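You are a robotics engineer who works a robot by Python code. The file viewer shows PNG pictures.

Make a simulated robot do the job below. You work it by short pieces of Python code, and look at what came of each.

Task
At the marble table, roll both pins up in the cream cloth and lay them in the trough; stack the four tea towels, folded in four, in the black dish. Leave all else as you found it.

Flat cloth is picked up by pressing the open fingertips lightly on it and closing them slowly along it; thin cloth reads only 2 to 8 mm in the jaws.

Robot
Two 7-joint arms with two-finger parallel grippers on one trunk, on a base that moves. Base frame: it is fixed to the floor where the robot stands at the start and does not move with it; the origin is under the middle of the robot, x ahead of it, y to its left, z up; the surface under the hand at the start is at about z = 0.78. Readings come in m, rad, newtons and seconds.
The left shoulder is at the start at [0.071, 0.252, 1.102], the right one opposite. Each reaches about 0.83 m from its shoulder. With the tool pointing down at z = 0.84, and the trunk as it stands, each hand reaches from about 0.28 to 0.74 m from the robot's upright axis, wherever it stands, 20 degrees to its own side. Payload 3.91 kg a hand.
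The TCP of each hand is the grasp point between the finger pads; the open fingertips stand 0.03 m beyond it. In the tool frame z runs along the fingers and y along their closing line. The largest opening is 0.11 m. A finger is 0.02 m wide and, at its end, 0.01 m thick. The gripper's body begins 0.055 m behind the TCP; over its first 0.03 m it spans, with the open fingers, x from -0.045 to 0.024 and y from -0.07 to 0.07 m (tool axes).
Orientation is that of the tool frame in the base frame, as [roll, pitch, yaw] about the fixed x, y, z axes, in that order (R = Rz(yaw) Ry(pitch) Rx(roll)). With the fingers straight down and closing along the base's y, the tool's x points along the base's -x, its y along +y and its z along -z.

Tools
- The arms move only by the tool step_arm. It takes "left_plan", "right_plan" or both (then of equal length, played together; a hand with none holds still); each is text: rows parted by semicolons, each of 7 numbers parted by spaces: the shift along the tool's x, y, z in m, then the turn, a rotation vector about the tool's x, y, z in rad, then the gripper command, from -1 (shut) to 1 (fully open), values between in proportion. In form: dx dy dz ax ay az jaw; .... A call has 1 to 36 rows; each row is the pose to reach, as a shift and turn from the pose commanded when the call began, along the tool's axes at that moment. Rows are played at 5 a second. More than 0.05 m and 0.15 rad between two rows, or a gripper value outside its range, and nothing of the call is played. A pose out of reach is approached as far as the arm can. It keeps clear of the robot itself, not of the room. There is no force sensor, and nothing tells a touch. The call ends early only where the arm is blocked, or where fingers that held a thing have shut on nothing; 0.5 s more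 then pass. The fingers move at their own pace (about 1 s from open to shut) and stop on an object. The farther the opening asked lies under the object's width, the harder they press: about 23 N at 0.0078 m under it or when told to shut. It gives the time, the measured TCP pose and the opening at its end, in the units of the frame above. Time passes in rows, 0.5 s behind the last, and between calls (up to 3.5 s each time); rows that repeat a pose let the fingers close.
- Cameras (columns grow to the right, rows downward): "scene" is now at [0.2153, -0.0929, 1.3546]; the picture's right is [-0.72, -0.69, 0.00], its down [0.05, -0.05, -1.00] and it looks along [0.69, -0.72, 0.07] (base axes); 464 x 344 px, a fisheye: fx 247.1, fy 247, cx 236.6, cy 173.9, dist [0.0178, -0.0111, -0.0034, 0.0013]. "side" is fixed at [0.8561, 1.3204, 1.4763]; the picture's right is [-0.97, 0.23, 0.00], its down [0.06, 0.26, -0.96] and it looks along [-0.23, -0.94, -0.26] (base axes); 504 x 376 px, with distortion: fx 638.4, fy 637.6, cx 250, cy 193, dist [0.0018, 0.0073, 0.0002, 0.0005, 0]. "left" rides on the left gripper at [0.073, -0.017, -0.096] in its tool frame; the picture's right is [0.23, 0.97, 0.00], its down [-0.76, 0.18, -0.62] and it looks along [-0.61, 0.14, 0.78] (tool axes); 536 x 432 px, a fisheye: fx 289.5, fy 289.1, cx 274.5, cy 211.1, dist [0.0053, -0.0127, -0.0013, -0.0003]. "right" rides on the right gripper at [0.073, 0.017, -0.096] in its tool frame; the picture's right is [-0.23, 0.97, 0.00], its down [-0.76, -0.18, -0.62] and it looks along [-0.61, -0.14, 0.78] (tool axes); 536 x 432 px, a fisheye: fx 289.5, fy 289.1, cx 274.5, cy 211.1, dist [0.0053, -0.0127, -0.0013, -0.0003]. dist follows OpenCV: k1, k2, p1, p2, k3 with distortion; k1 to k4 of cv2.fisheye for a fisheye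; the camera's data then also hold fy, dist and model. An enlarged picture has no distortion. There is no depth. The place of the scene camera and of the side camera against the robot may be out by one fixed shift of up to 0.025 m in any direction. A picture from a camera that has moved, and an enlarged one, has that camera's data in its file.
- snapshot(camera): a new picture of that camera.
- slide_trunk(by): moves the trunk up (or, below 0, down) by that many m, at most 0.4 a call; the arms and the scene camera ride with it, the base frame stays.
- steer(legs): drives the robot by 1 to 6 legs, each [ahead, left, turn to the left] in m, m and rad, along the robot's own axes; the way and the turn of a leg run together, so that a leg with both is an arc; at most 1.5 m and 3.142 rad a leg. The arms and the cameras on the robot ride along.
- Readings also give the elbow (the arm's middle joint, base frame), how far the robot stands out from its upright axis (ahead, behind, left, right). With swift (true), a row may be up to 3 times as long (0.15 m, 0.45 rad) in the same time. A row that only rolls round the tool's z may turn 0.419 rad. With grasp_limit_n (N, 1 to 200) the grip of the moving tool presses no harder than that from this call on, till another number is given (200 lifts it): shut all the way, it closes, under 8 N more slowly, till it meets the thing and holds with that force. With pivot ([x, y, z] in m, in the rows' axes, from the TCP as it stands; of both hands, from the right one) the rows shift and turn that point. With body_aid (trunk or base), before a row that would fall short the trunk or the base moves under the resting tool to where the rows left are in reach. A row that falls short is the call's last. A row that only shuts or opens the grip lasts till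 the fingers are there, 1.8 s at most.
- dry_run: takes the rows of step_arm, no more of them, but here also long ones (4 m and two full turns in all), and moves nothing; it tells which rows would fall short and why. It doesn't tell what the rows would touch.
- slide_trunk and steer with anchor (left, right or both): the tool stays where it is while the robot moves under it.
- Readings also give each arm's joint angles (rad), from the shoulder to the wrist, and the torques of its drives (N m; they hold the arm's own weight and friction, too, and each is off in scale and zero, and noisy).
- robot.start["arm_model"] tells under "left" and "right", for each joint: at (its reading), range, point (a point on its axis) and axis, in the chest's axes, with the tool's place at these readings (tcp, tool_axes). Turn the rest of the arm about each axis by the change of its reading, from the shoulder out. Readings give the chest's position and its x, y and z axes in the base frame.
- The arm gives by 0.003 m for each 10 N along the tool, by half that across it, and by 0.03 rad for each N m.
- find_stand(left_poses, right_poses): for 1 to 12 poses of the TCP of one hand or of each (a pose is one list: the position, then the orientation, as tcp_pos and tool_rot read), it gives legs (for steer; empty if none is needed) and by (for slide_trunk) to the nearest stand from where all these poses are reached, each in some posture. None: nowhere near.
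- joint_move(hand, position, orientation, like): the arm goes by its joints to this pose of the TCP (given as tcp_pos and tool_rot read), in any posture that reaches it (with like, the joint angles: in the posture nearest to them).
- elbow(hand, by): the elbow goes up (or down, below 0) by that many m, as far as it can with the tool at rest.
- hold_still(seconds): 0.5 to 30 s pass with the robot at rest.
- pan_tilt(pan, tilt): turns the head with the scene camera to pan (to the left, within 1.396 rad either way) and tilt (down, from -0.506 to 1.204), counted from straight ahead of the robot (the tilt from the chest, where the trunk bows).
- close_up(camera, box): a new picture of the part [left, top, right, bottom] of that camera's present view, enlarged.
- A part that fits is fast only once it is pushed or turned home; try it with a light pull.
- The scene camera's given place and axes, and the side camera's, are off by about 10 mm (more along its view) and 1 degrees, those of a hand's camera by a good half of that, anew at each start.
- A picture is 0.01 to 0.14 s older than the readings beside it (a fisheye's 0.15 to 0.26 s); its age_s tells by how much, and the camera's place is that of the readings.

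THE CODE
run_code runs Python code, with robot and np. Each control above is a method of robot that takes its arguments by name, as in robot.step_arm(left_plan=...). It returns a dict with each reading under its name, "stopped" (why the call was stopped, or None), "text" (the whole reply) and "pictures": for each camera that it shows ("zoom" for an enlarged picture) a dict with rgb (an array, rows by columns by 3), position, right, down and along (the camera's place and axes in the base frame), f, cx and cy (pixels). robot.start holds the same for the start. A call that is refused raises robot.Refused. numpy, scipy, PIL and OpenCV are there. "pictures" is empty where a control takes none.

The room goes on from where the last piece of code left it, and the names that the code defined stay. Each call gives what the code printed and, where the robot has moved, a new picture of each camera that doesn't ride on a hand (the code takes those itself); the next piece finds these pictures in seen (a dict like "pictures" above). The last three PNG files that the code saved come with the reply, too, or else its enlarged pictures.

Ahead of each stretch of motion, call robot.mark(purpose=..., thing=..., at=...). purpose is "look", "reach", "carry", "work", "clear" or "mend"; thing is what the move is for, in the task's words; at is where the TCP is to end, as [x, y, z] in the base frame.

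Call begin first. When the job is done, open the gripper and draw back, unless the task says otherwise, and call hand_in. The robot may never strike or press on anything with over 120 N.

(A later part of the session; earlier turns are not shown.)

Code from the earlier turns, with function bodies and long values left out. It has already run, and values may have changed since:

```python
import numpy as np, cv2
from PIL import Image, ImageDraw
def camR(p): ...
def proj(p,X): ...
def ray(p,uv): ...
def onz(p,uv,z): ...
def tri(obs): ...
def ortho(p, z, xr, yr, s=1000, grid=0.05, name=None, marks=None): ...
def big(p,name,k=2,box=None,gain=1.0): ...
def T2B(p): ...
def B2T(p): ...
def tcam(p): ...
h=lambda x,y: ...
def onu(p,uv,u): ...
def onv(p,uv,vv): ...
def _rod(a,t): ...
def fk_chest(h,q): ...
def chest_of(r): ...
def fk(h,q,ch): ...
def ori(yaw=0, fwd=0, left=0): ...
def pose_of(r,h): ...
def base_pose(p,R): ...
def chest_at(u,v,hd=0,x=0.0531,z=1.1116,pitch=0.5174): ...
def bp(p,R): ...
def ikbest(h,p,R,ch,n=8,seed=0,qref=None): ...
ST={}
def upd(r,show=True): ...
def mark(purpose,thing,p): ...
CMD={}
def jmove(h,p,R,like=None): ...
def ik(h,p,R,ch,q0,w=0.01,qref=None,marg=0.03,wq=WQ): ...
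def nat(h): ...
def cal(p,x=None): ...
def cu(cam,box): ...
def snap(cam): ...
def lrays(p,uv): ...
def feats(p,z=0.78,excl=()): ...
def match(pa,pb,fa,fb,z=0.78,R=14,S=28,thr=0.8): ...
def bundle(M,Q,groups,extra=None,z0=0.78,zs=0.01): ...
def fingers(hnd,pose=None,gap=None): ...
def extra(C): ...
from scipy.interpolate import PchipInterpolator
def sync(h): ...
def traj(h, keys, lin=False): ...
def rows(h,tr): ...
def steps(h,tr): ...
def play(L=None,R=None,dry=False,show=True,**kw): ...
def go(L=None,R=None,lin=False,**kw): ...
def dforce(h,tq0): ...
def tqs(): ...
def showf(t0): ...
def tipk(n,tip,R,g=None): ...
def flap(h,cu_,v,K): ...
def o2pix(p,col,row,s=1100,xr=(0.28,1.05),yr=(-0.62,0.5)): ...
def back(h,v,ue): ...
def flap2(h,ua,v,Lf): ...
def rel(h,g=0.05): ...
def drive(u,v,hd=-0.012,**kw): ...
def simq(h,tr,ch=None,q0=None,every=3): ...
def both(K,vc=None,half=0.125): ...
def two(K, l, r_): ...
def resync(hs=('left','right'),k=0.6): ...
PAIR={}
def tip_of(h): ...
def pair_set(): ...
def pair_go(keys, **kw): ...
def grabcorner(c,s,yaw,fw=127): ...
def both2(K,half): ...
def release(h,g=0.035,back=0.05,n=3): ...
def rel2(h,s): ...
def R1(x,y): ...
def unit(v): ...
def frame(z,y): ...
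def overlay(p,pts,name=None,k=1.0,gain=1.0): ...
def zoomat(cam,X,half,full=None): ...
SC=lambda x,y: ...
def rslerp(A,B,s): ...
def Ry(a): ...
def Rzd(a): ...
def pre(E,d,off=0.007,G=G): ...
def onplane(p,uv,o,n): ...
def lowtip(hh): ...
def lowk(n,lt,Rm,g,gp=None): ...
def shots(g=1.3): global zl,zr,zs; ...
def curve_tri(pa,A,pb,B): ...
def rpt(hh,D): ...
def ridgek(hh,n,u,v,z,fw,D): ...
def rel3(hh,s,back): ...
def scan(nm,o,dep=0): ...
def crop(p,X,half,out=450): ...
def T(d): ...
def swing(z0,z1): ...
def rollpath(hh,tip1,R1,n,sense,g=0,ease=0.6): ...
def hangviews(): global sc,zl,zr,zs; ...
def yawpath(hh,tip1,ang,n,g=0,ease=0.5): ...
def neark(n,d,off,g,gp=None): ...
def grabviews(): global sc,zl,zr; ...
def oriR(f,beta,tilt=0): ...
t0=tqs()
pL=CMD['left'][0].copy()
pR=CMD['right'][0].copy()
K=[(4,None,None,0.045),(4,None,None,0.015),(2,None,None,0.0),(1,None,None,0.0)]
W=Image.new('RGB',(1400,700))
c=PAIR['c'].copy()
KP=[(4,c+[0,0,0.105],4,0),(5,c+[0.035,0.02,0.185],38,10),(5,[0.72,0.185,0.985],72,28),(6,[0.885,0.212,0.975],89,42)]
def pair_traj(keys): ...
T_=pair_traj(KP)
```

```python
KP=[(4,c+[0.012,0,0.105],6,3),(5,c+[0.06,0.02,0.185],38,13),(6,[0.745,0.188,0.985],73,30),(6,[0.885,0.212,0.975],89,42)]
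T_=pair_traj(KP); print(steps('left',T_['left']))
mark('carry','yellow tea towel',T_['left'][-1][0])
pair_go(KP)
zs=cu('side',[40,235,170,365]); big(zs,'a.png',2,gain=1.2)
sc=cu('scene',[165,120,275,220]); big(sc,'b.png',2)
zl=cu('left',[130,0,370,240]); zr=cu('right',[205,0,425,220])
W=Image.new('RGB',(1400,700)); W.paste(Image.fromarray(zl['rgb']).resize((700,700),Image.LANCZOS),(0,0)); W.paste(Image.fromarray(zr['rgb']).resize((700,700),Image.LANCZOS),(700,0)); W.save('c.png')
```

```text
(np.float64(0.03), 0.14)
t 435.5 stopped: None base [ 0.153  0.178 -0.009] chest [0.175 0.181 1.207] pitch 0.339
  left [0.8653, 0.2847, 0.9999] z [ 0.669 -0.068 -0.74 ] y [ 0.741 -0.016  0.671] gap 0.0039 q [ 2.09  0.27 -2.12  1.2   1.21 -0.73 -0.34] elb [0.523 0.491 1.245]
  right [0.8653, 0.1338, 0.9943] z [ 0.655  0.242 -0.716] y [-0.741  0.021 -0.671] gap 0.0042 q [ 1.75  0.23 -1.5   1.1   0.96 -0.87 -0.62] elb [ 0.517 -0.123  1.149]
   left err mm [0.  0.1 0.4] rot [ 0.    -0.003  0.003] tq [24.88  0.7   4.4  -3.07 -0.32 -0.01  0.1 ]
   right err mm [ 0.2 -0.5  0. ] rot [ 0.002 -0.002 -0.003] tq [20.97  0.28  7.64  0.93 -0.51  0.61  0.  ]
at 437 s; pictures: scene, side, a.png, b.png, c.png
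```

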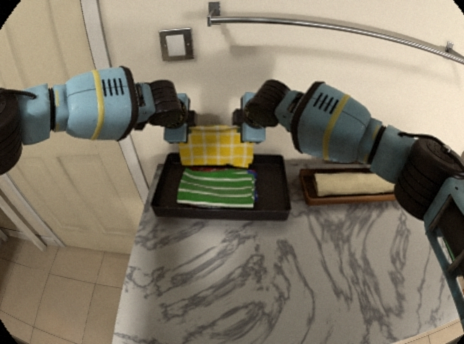

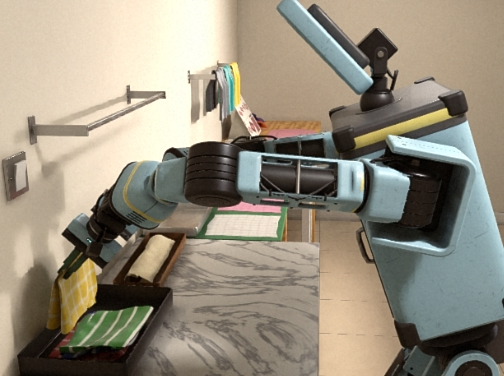

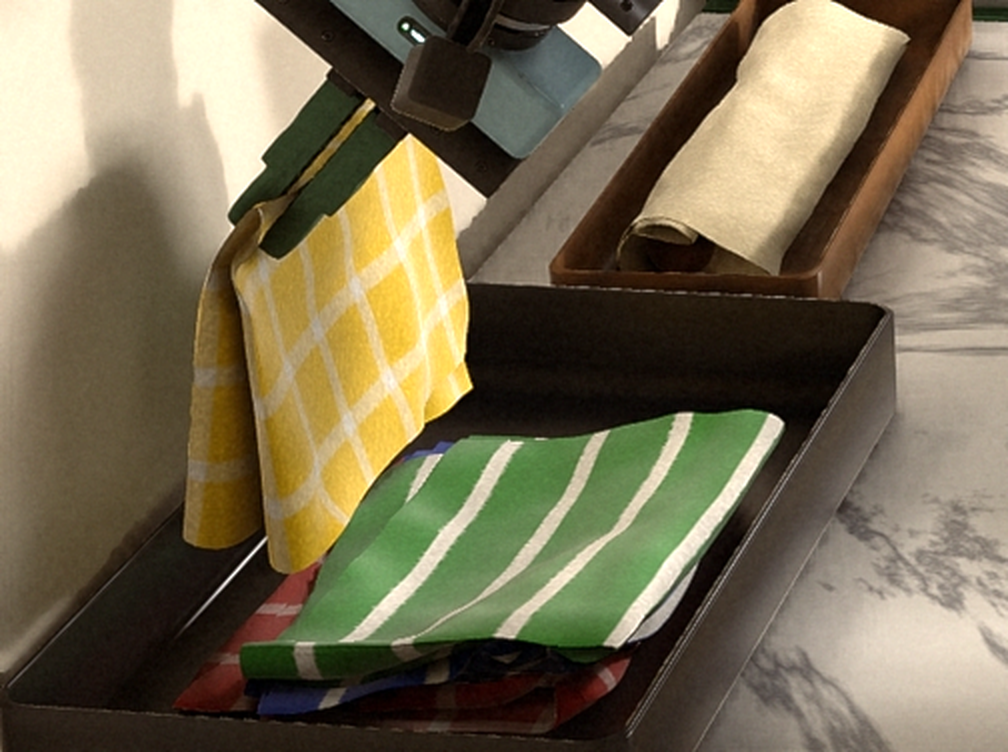

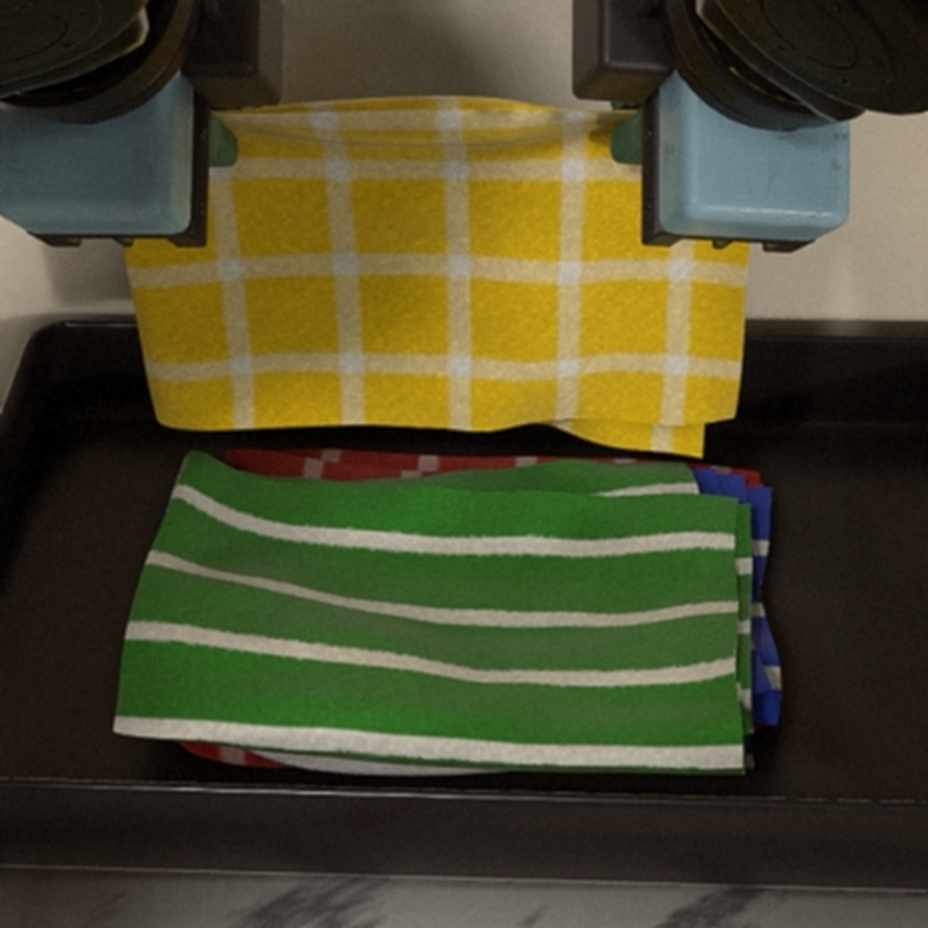

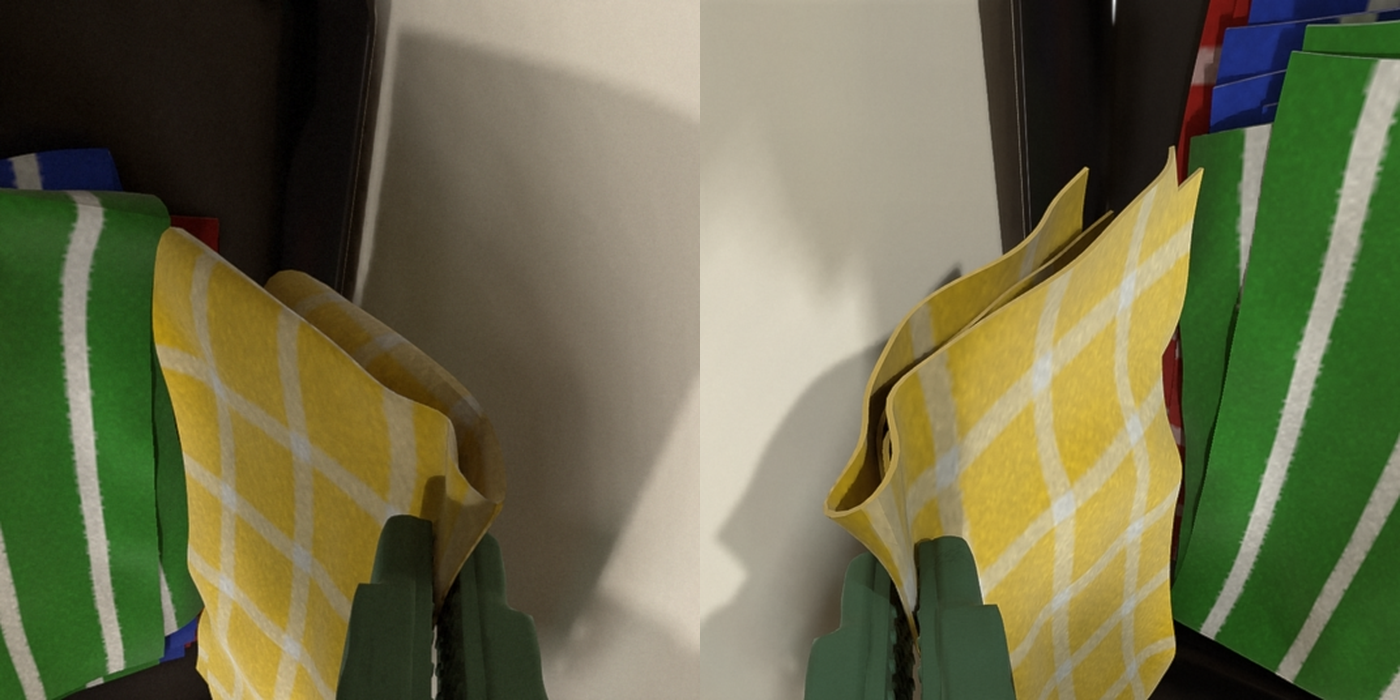

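```python
zs=cu('side',[40,235,170,365]); sc=cu('scene',[165,120,275,220]); zl=cu('left',[130,0,370,240]); zr=cu('right',[205,0,425,220])
big(zs,'a.png',2,gain=1.2); big(sc,'b.png',2)
W=Image.new('RGB',(1400,700)); W.paste(Image.fromarray(zl['rgb']).resize((700,700),Image.LANCZOS),(0,0)); W.paste(Image.fromarray(zr['rgb']).resize((700,700),Image.LANCZOS),(700,0)); W.save('c.png')
print(tip_of('left'),tip_of('right'))
```

```text
[0.885 0.282 0.977] [0.885 0.142 0.973]
at 438 s; pictures: a.png, b.png, c.png
```

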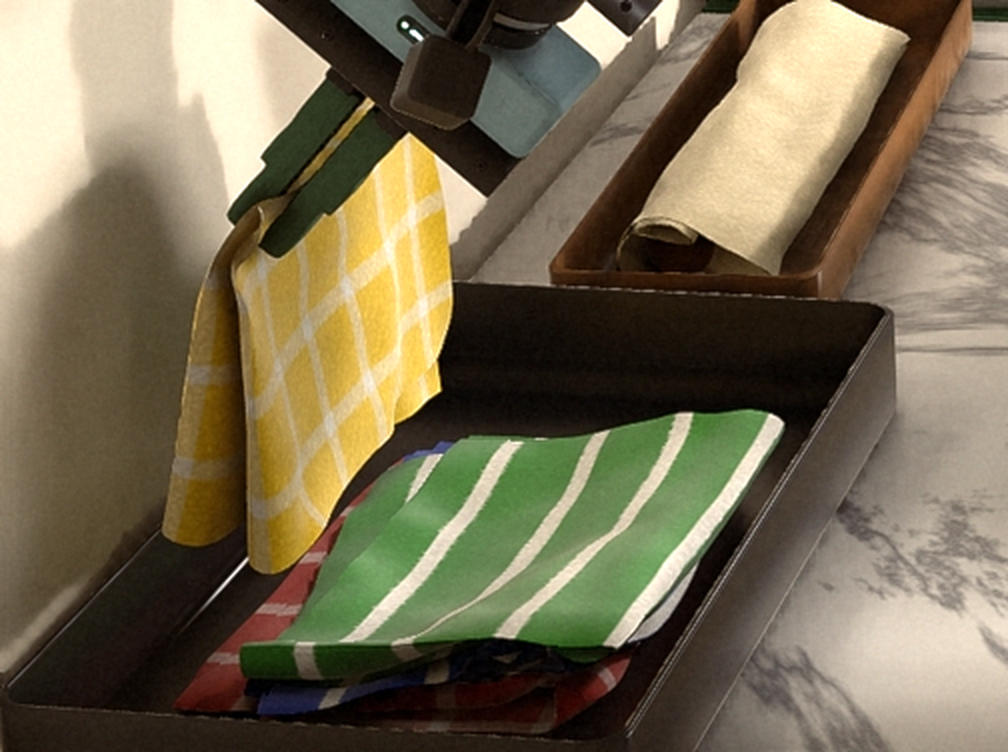

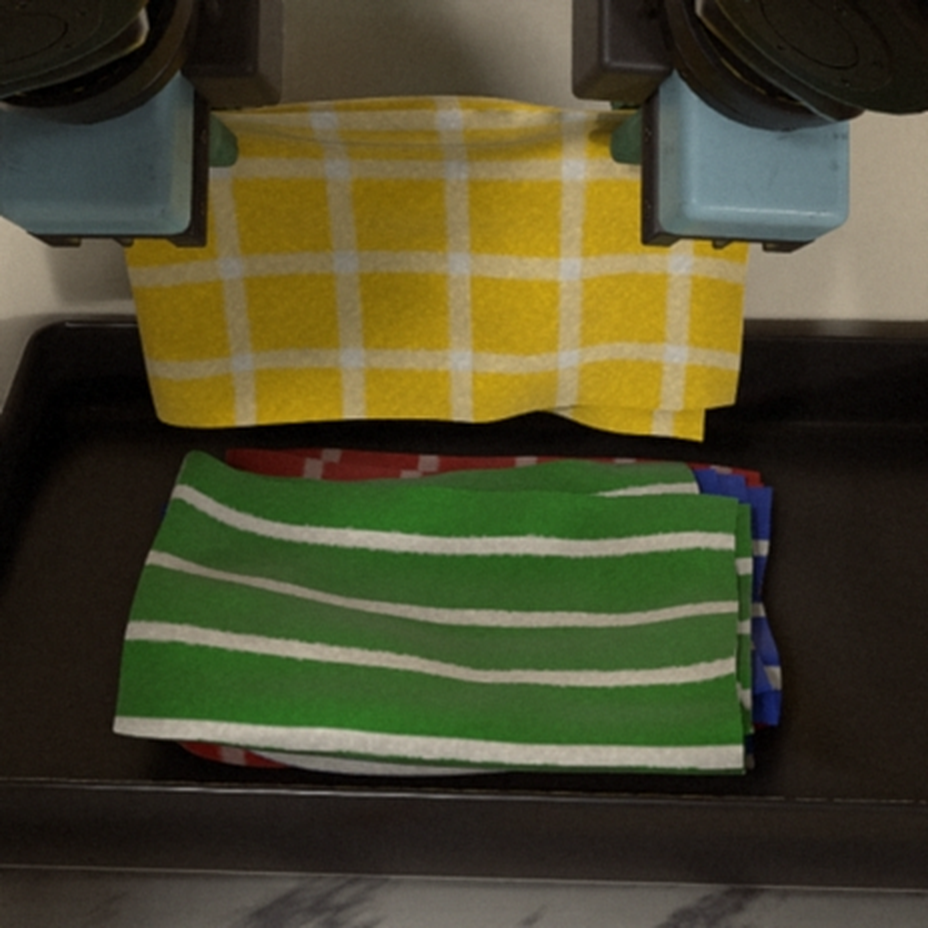

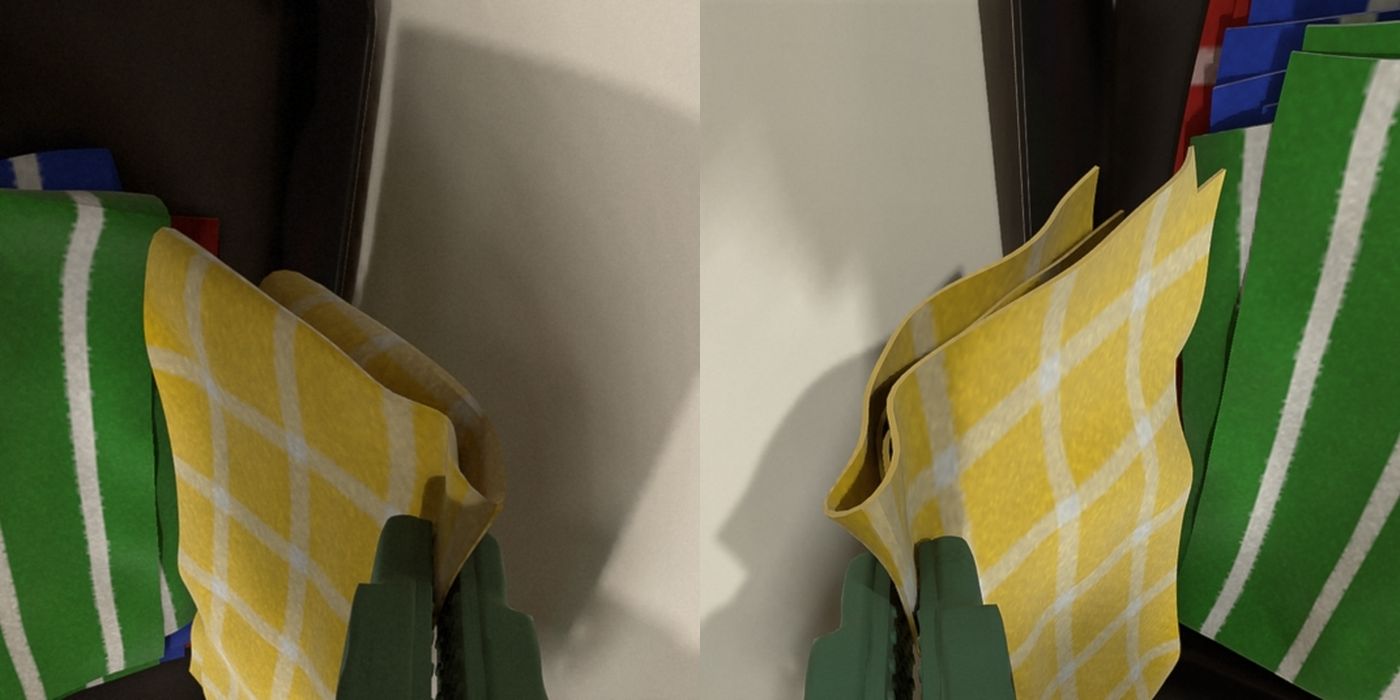

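```python
V=0.212
KP=[(2,[0.906,V,0.960],89,42),(1,[0.910,V,0.947],89,42),(1,[0.902,V,0.935],89,42),(1,[0.884,V,0.924],89,42),(1,[0.858,V,0.908],89,43),(1,[0.828,V,0.886],89,45),(1,[0.80,V,0.866],89,48),(2,[0.776,V,0.850],89,52)]
T_=pair_traj(KP); print(steps('left',T_['left']),steps('right',T_['right']))
mark('carry','yellow tea towel',T_['left'][-1][0])
pair_go(KP)
zs=cu('side',[25,270,165,376]); big(zs,'a.png',2,gain=1.2)
sc=cu('scene',[165,135,275,220]); big(sc,'b.png',2)
zl=cu('left',[160,30,380,250]); zr=cu('right',[170,10,390,230])
W=Image.new('RGB',(1400,700)); W.paste(Image.fromarray(zl['rgb']).resize((700,700),Image.LANCZOS),(0,0)); W.paste(Image.fromarray(zr['rgb']).resize((700,700),Image.LANCZOS),(700,0)); W.save('c.png')
```

```text
(np.float64(0.038), 0.052) (np.float64(0.038), 0.052)
t 440.9 stopped: None base [ 0.153  0.178 -0.009] chest [0.175 0.181 1.208] pitch 0.337
  left [0.7529, 0.2845, 0.871] z [ 0.785 -0.07  -0.615] y [ 0.616 -0.017  0.788] gap 0.0039 q [ 1.86  0.39 -2.17  1.65  0.33 -0.97  0.39] elb [0.514 0.533 1.167]
  right [0.7539, 0.1345, 0.866] z [ 0.765  0.244 -0.596] y [-0.618  0.019 -0.786] gap 0.0042 q [ 1.42  0.4  -1.57  1.55  0.22 -0.9  -0.08] elb [ 0.47  -0.177  1.052]
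   left err mm [ 0.6 -0.1  0.3] rot [-0.001  0.     0.001] tq [20.99 -0.39  4.73  0.39 -0.32 -0.29  0.05]
   right err mm [0.8 0.2 0.5] rot [0.002 0.004 0.   ] tq [16.84 -0.63  8.02  2.37 -0.63  0.17 -0.02]
at 441 s; pictures: scene, side, a.png, b.png, c.png
```

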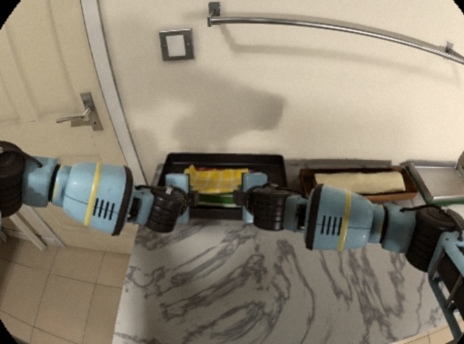

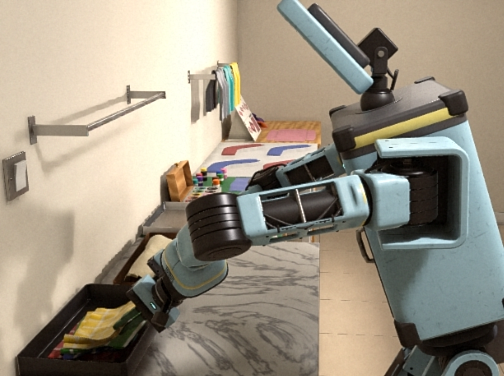

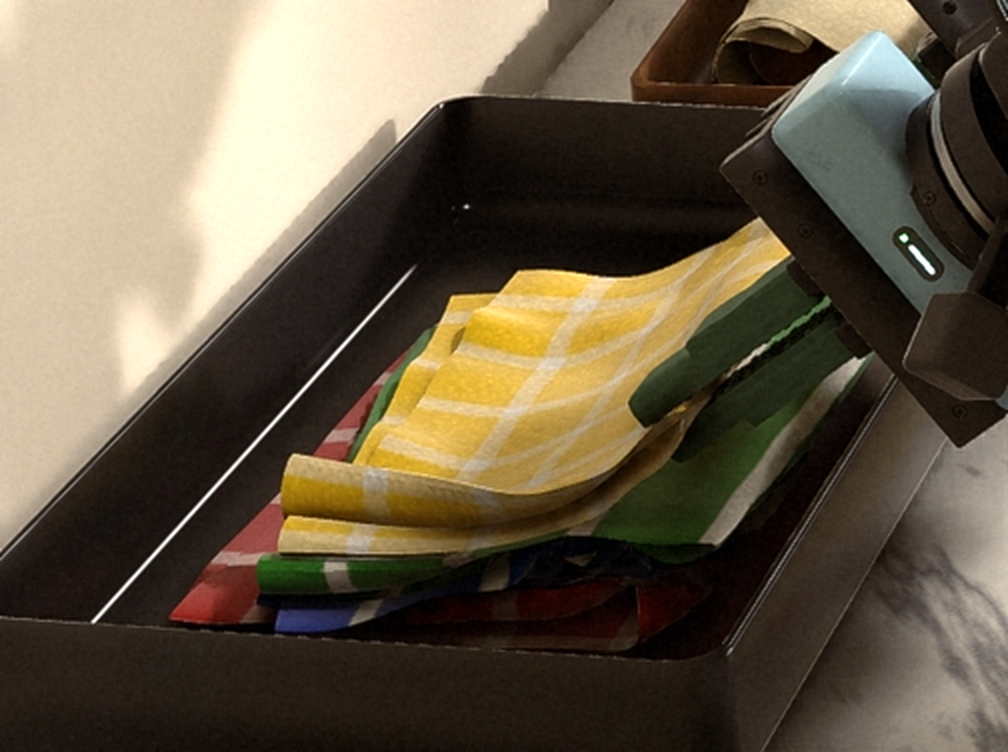

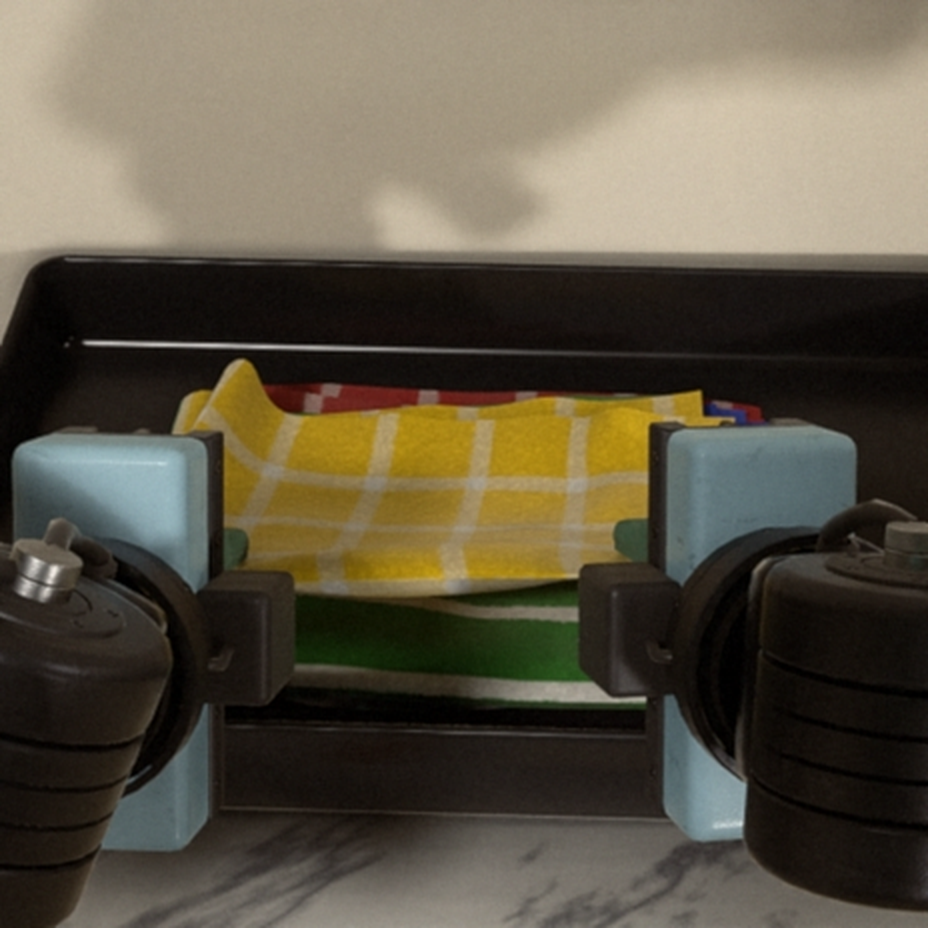

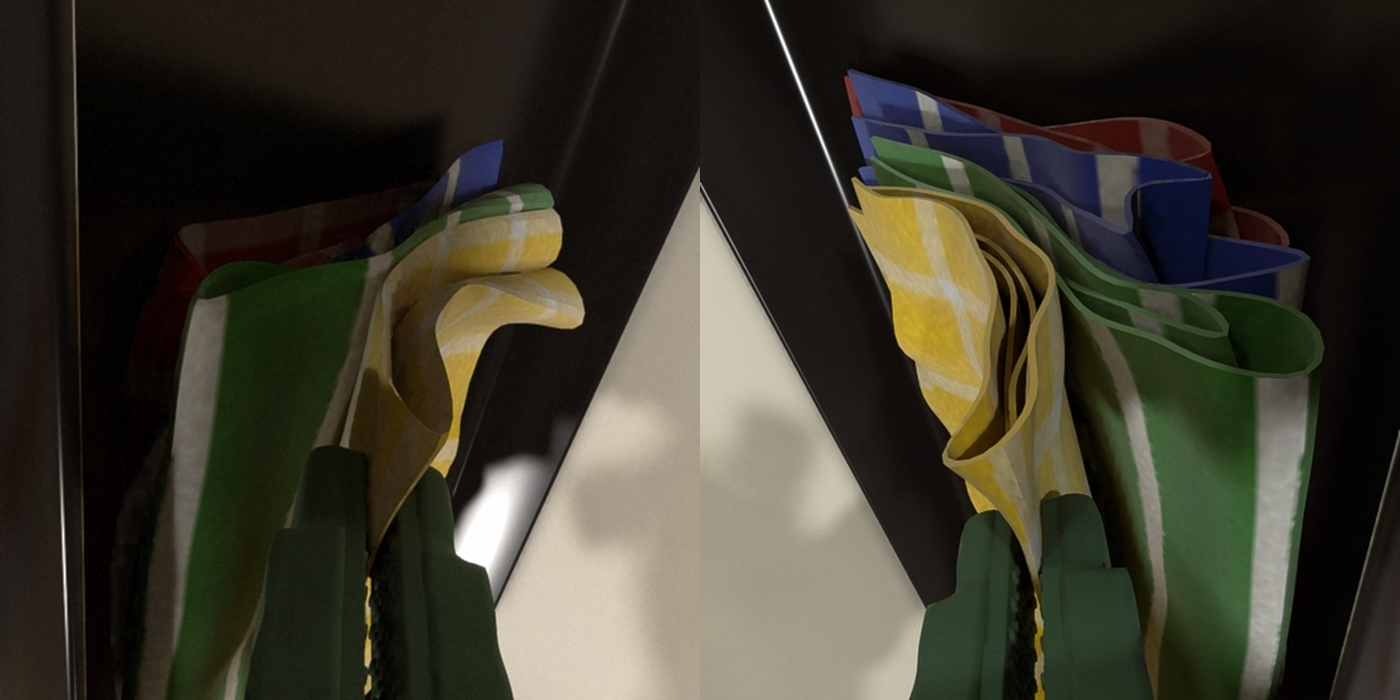

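```python
L=rel3('left',1,0.055); R=rel3('right',-1,0.055)
L[-1]=(4,L[-1][1]+[-0.02,0.03,0.02],None,0.08); R[-1]=(4,R[-1][1]+[-0.02,-0.03,0.02],None,0.08)
print(steps('left',traj('left',L)),steps('right',traj('right',R)))
mark('clear','yellow tea towel',L[-1][1])
go(L,R)
zs=cu('side',[25,275,165,376]); big(zs,'a.png',2,gain=1.2)
sc=cu('scene',[165,135,275,220]); big(sc,'b.png',2)
zl=cu('left',[160,60,380,280]); zr=cu('right',[170,60,390,280])
W=Image.new('RGB',(1400,700)); W.paste(Image.fromarray(zl['rgb']).resize((700,700),Image.LANCZOS),(0,0)); W.paste(Image.fromarray(zr['rgb']).resize((700,700),Image.LANCZOS),(700,0)); W.save('c.png')
```

```text
(np.float64(0.035), 0) (np.float64(0.034), 0)
t 443.7 stopped: None base [ 0.153  0.178 -0.009] chest [0.175 0.181 1.208] pitch 0.336
  left [0.6571, 0.3582, 0.9787] z [ 0.785 -0.072 -0.615] y [ 0.616 -0.021  0.788] gap 0.0796 q [ 2.08  0.78 -2.15  2.24  0.38 -1.17  0.29] elb [0.453 0.644 1.23 ]
  right [0.6588, 0.0516, 0.973] z [ 0.768  0.243 -0.593] y [-0.614  0.018 -0.789] gap 0.0798 q [ 1.53  0.79 -1.54  2.18  0.33 -1.15 -0.08] elb [ 0.426 -0.289  1.109]
   left err mm [ 0.5 -0.  -0.3] rot [ 0.001  0.    -0.004] tq [17.07 -0.59  4.91  2.46 -0.51 -0.34  0.01]
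   right err mm [0.6 0.9 0.3] rot [ 0.001 -0.002  0.   ] tq [14.41  1.06  8.44  2.57 -0.63  0.15  0.  ]
at 444 s; pictures: scene, side, a.png, b.png, c.png
```

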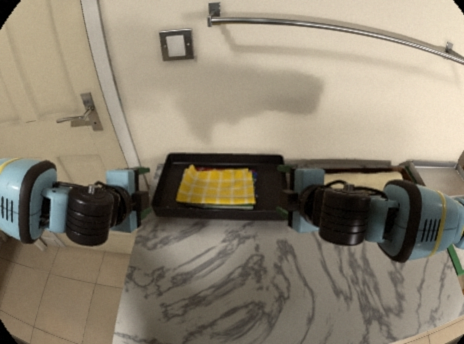

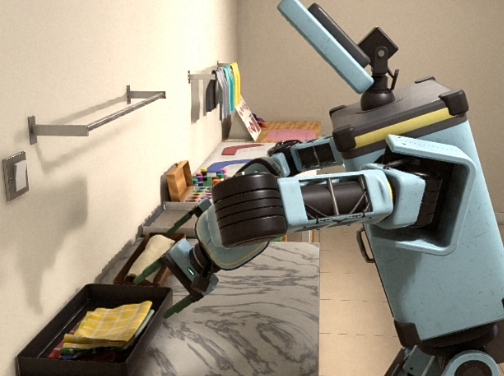

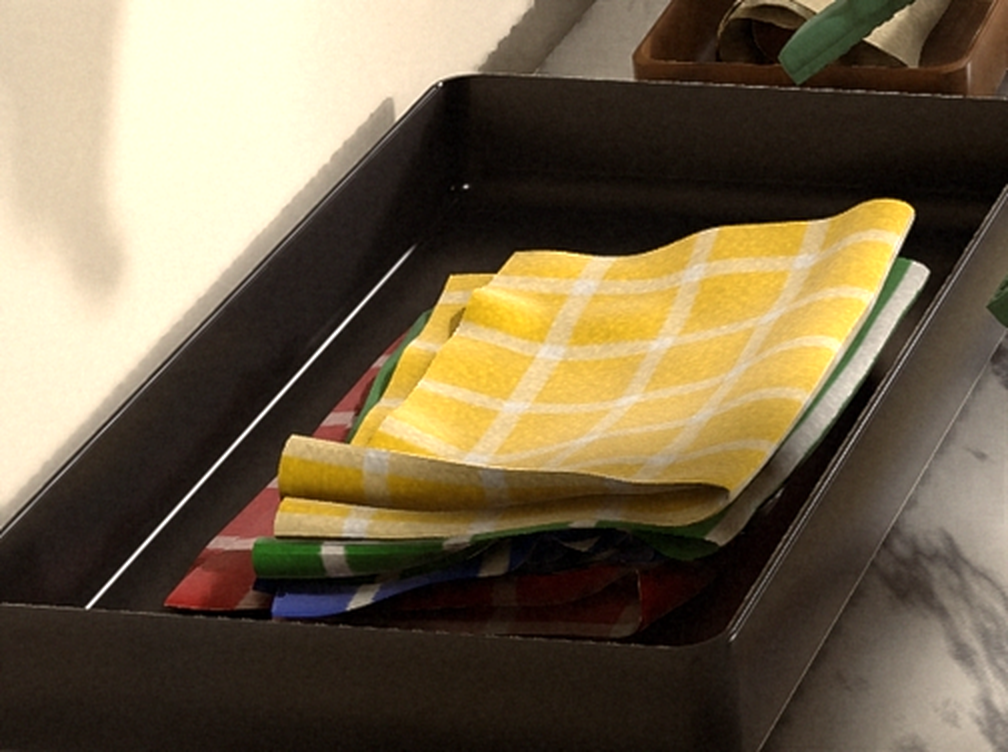

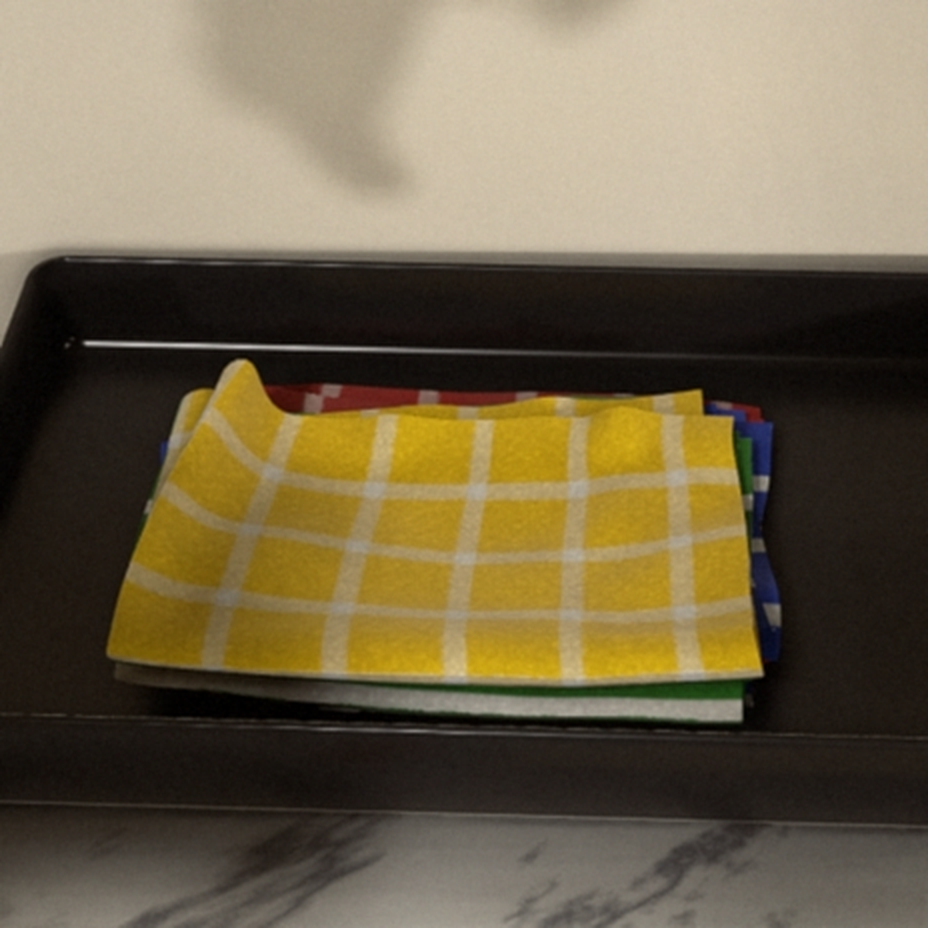

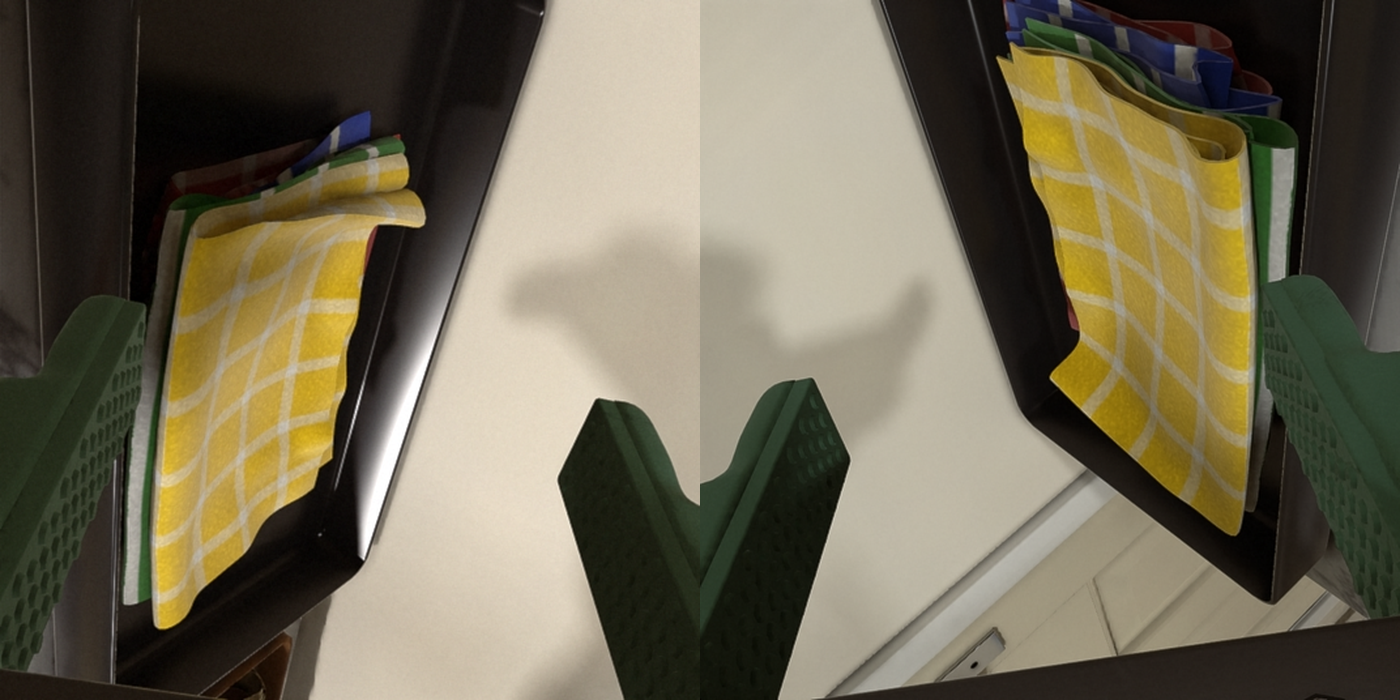

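```python
for nm,a,b in [('fold L',(108,657),(728,497)),('fold R',(762,676),(912,208)),('far R top',(731,417),(517,251)),('far R inner',(701,390),(449,275)),('far L top',(243,359),(290,436)),('far L bottom',(197,390),(281,500))]:
    print(nm,tri([(cal(sc),np.array(a)/2),(cal(zs),(np.array(b)+[10,-13])/2)]))
big(cu('side',[100,220,200,300]),'a.png',2)
big(cu('scene',[285,140,430,225]),'b.png',2)
big(snap('right'),'c.png',2)
```

```text
fold L (array([0.746, 0.319, 0.838]), [0.0022, 0.0022])
fold R (array([0.741, 0.105, 0.833]), [0.0028, 0.0028])
far R top (array([0.88 , 0.107, 0.813]), [0.0014, 0.0014])
far R inner (array([0.901, 0.117, 0.808]), [0.0016, 0.0016])
far L top (array([0.89 , 0.292, 0.838]), [0.002, 0.002])
far L bottom (array([0.886, 0.31 , 0.826]), [0.0025, 0.0025])
at 444 s; pictures: a.png, b.png, c.png
```

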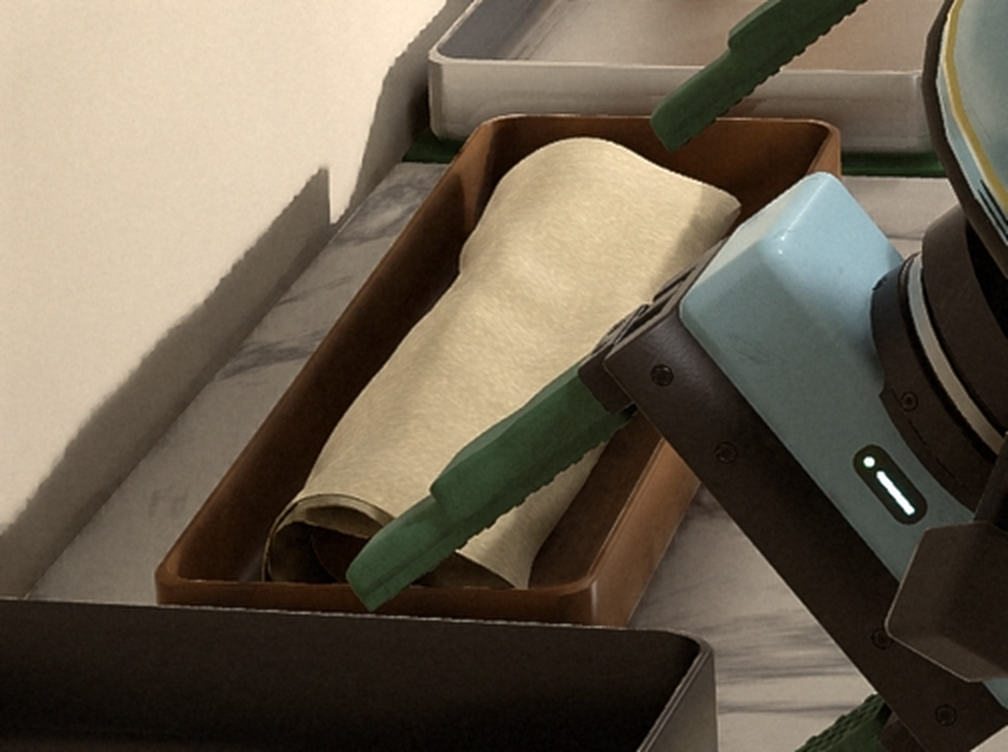

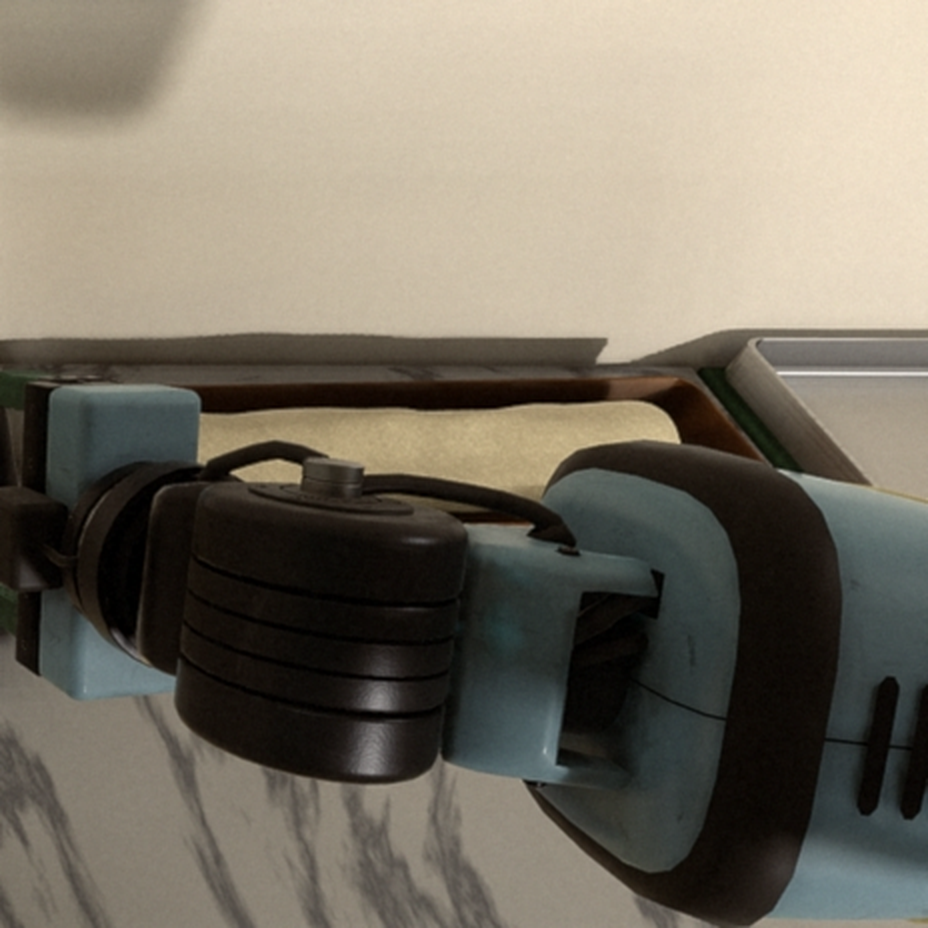

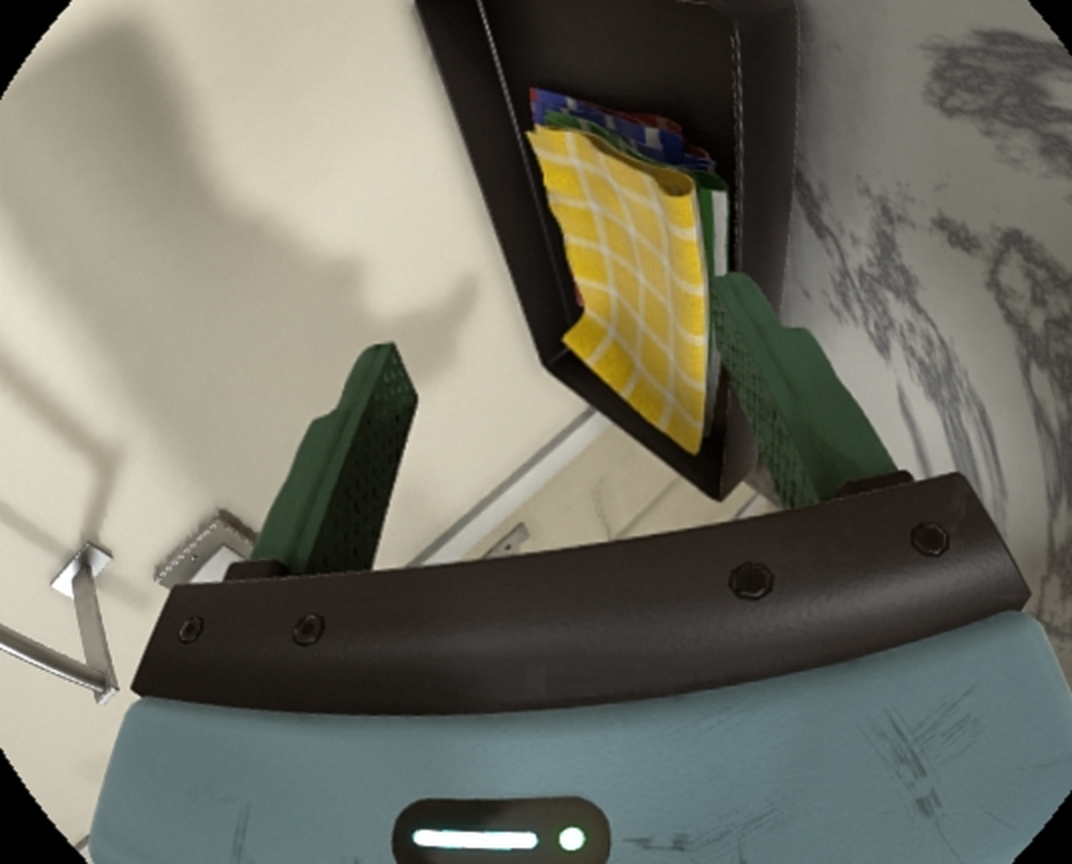

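```python
mark('clear','marble table',CMD['right'][0]+[-0.15,0,0])
drive(0.003,0.178,hd=ST['base'][2])
big(cu('scene',[140,115,430,190]),'a.png',2.6)
big(cu('side',[10,220,200,376]),'b.png',2)
```

```text
t 445.7 stopped: None base [ 0.002  0.183 -0.011] chest [0.026 0.181 1.208] pitch 0.337
  left [0.5074, 0.3596, 0.9787] z [ 0.785 -0.071 -0.615] y [ 0.616 -0.02   0.788] gap 0.0796 q [ 2.08  0.78 -2.15  2.24  0.38 -1.18  0.29] elb [0.303 0.645 1.23 ]
  right [0.5097, 0.0526, 0.9733] z [ 0.766  0.244 -0.595] y [-0.617  0.019 -0.787] gap 0.0798 q [ 1.53  0.79 -1.53  2.18  0.34 -1.15 -0.08] elb [ 0.277 -0.289  1.109]
at 446 s; pictures: scene, side, a.png, b.png
```

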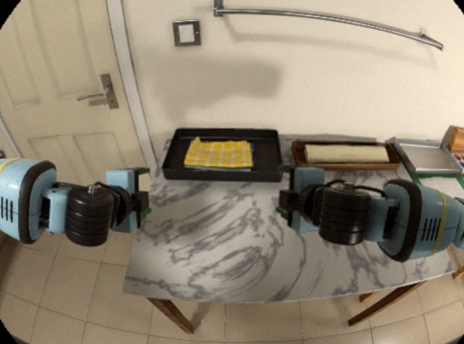

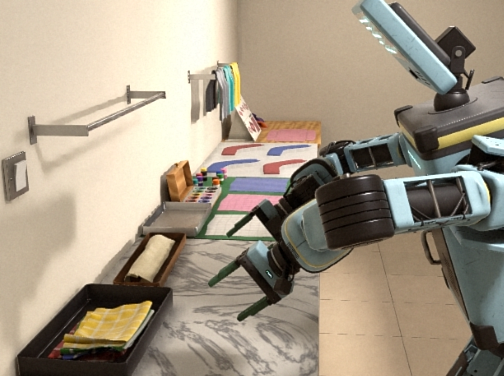

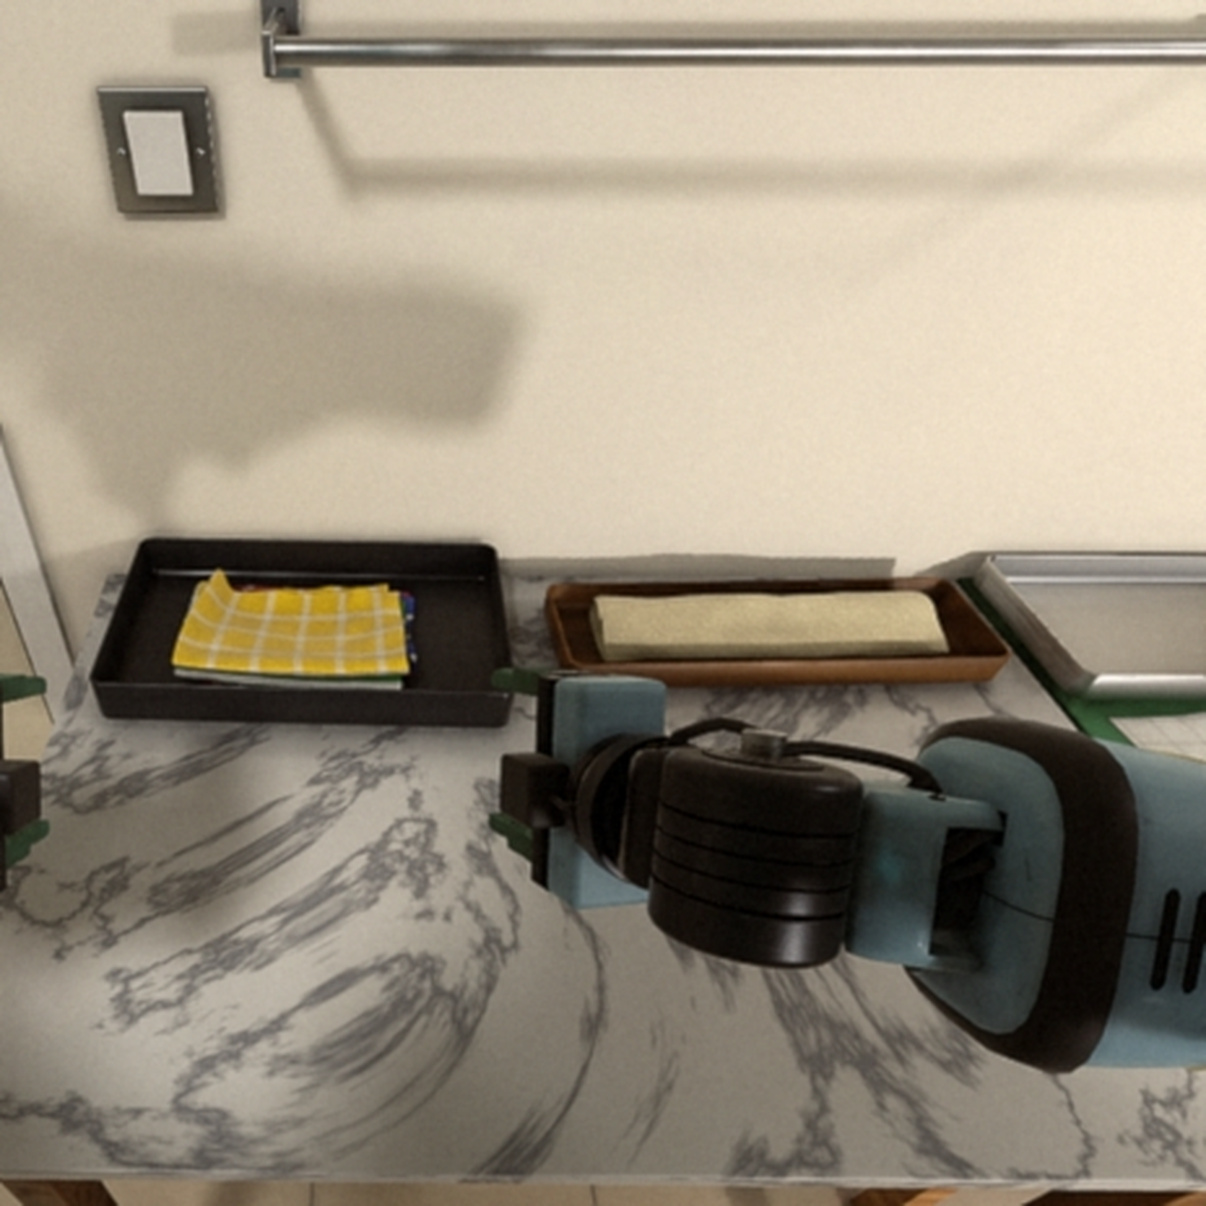

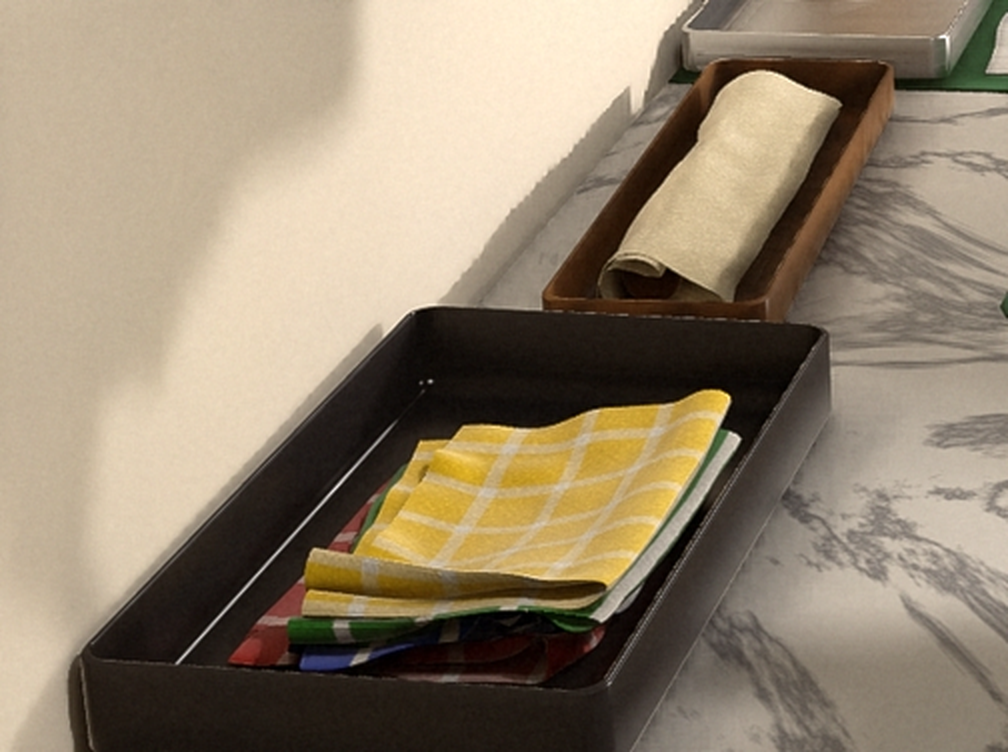

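Request:
hand_in()

```text
Handed in.
```

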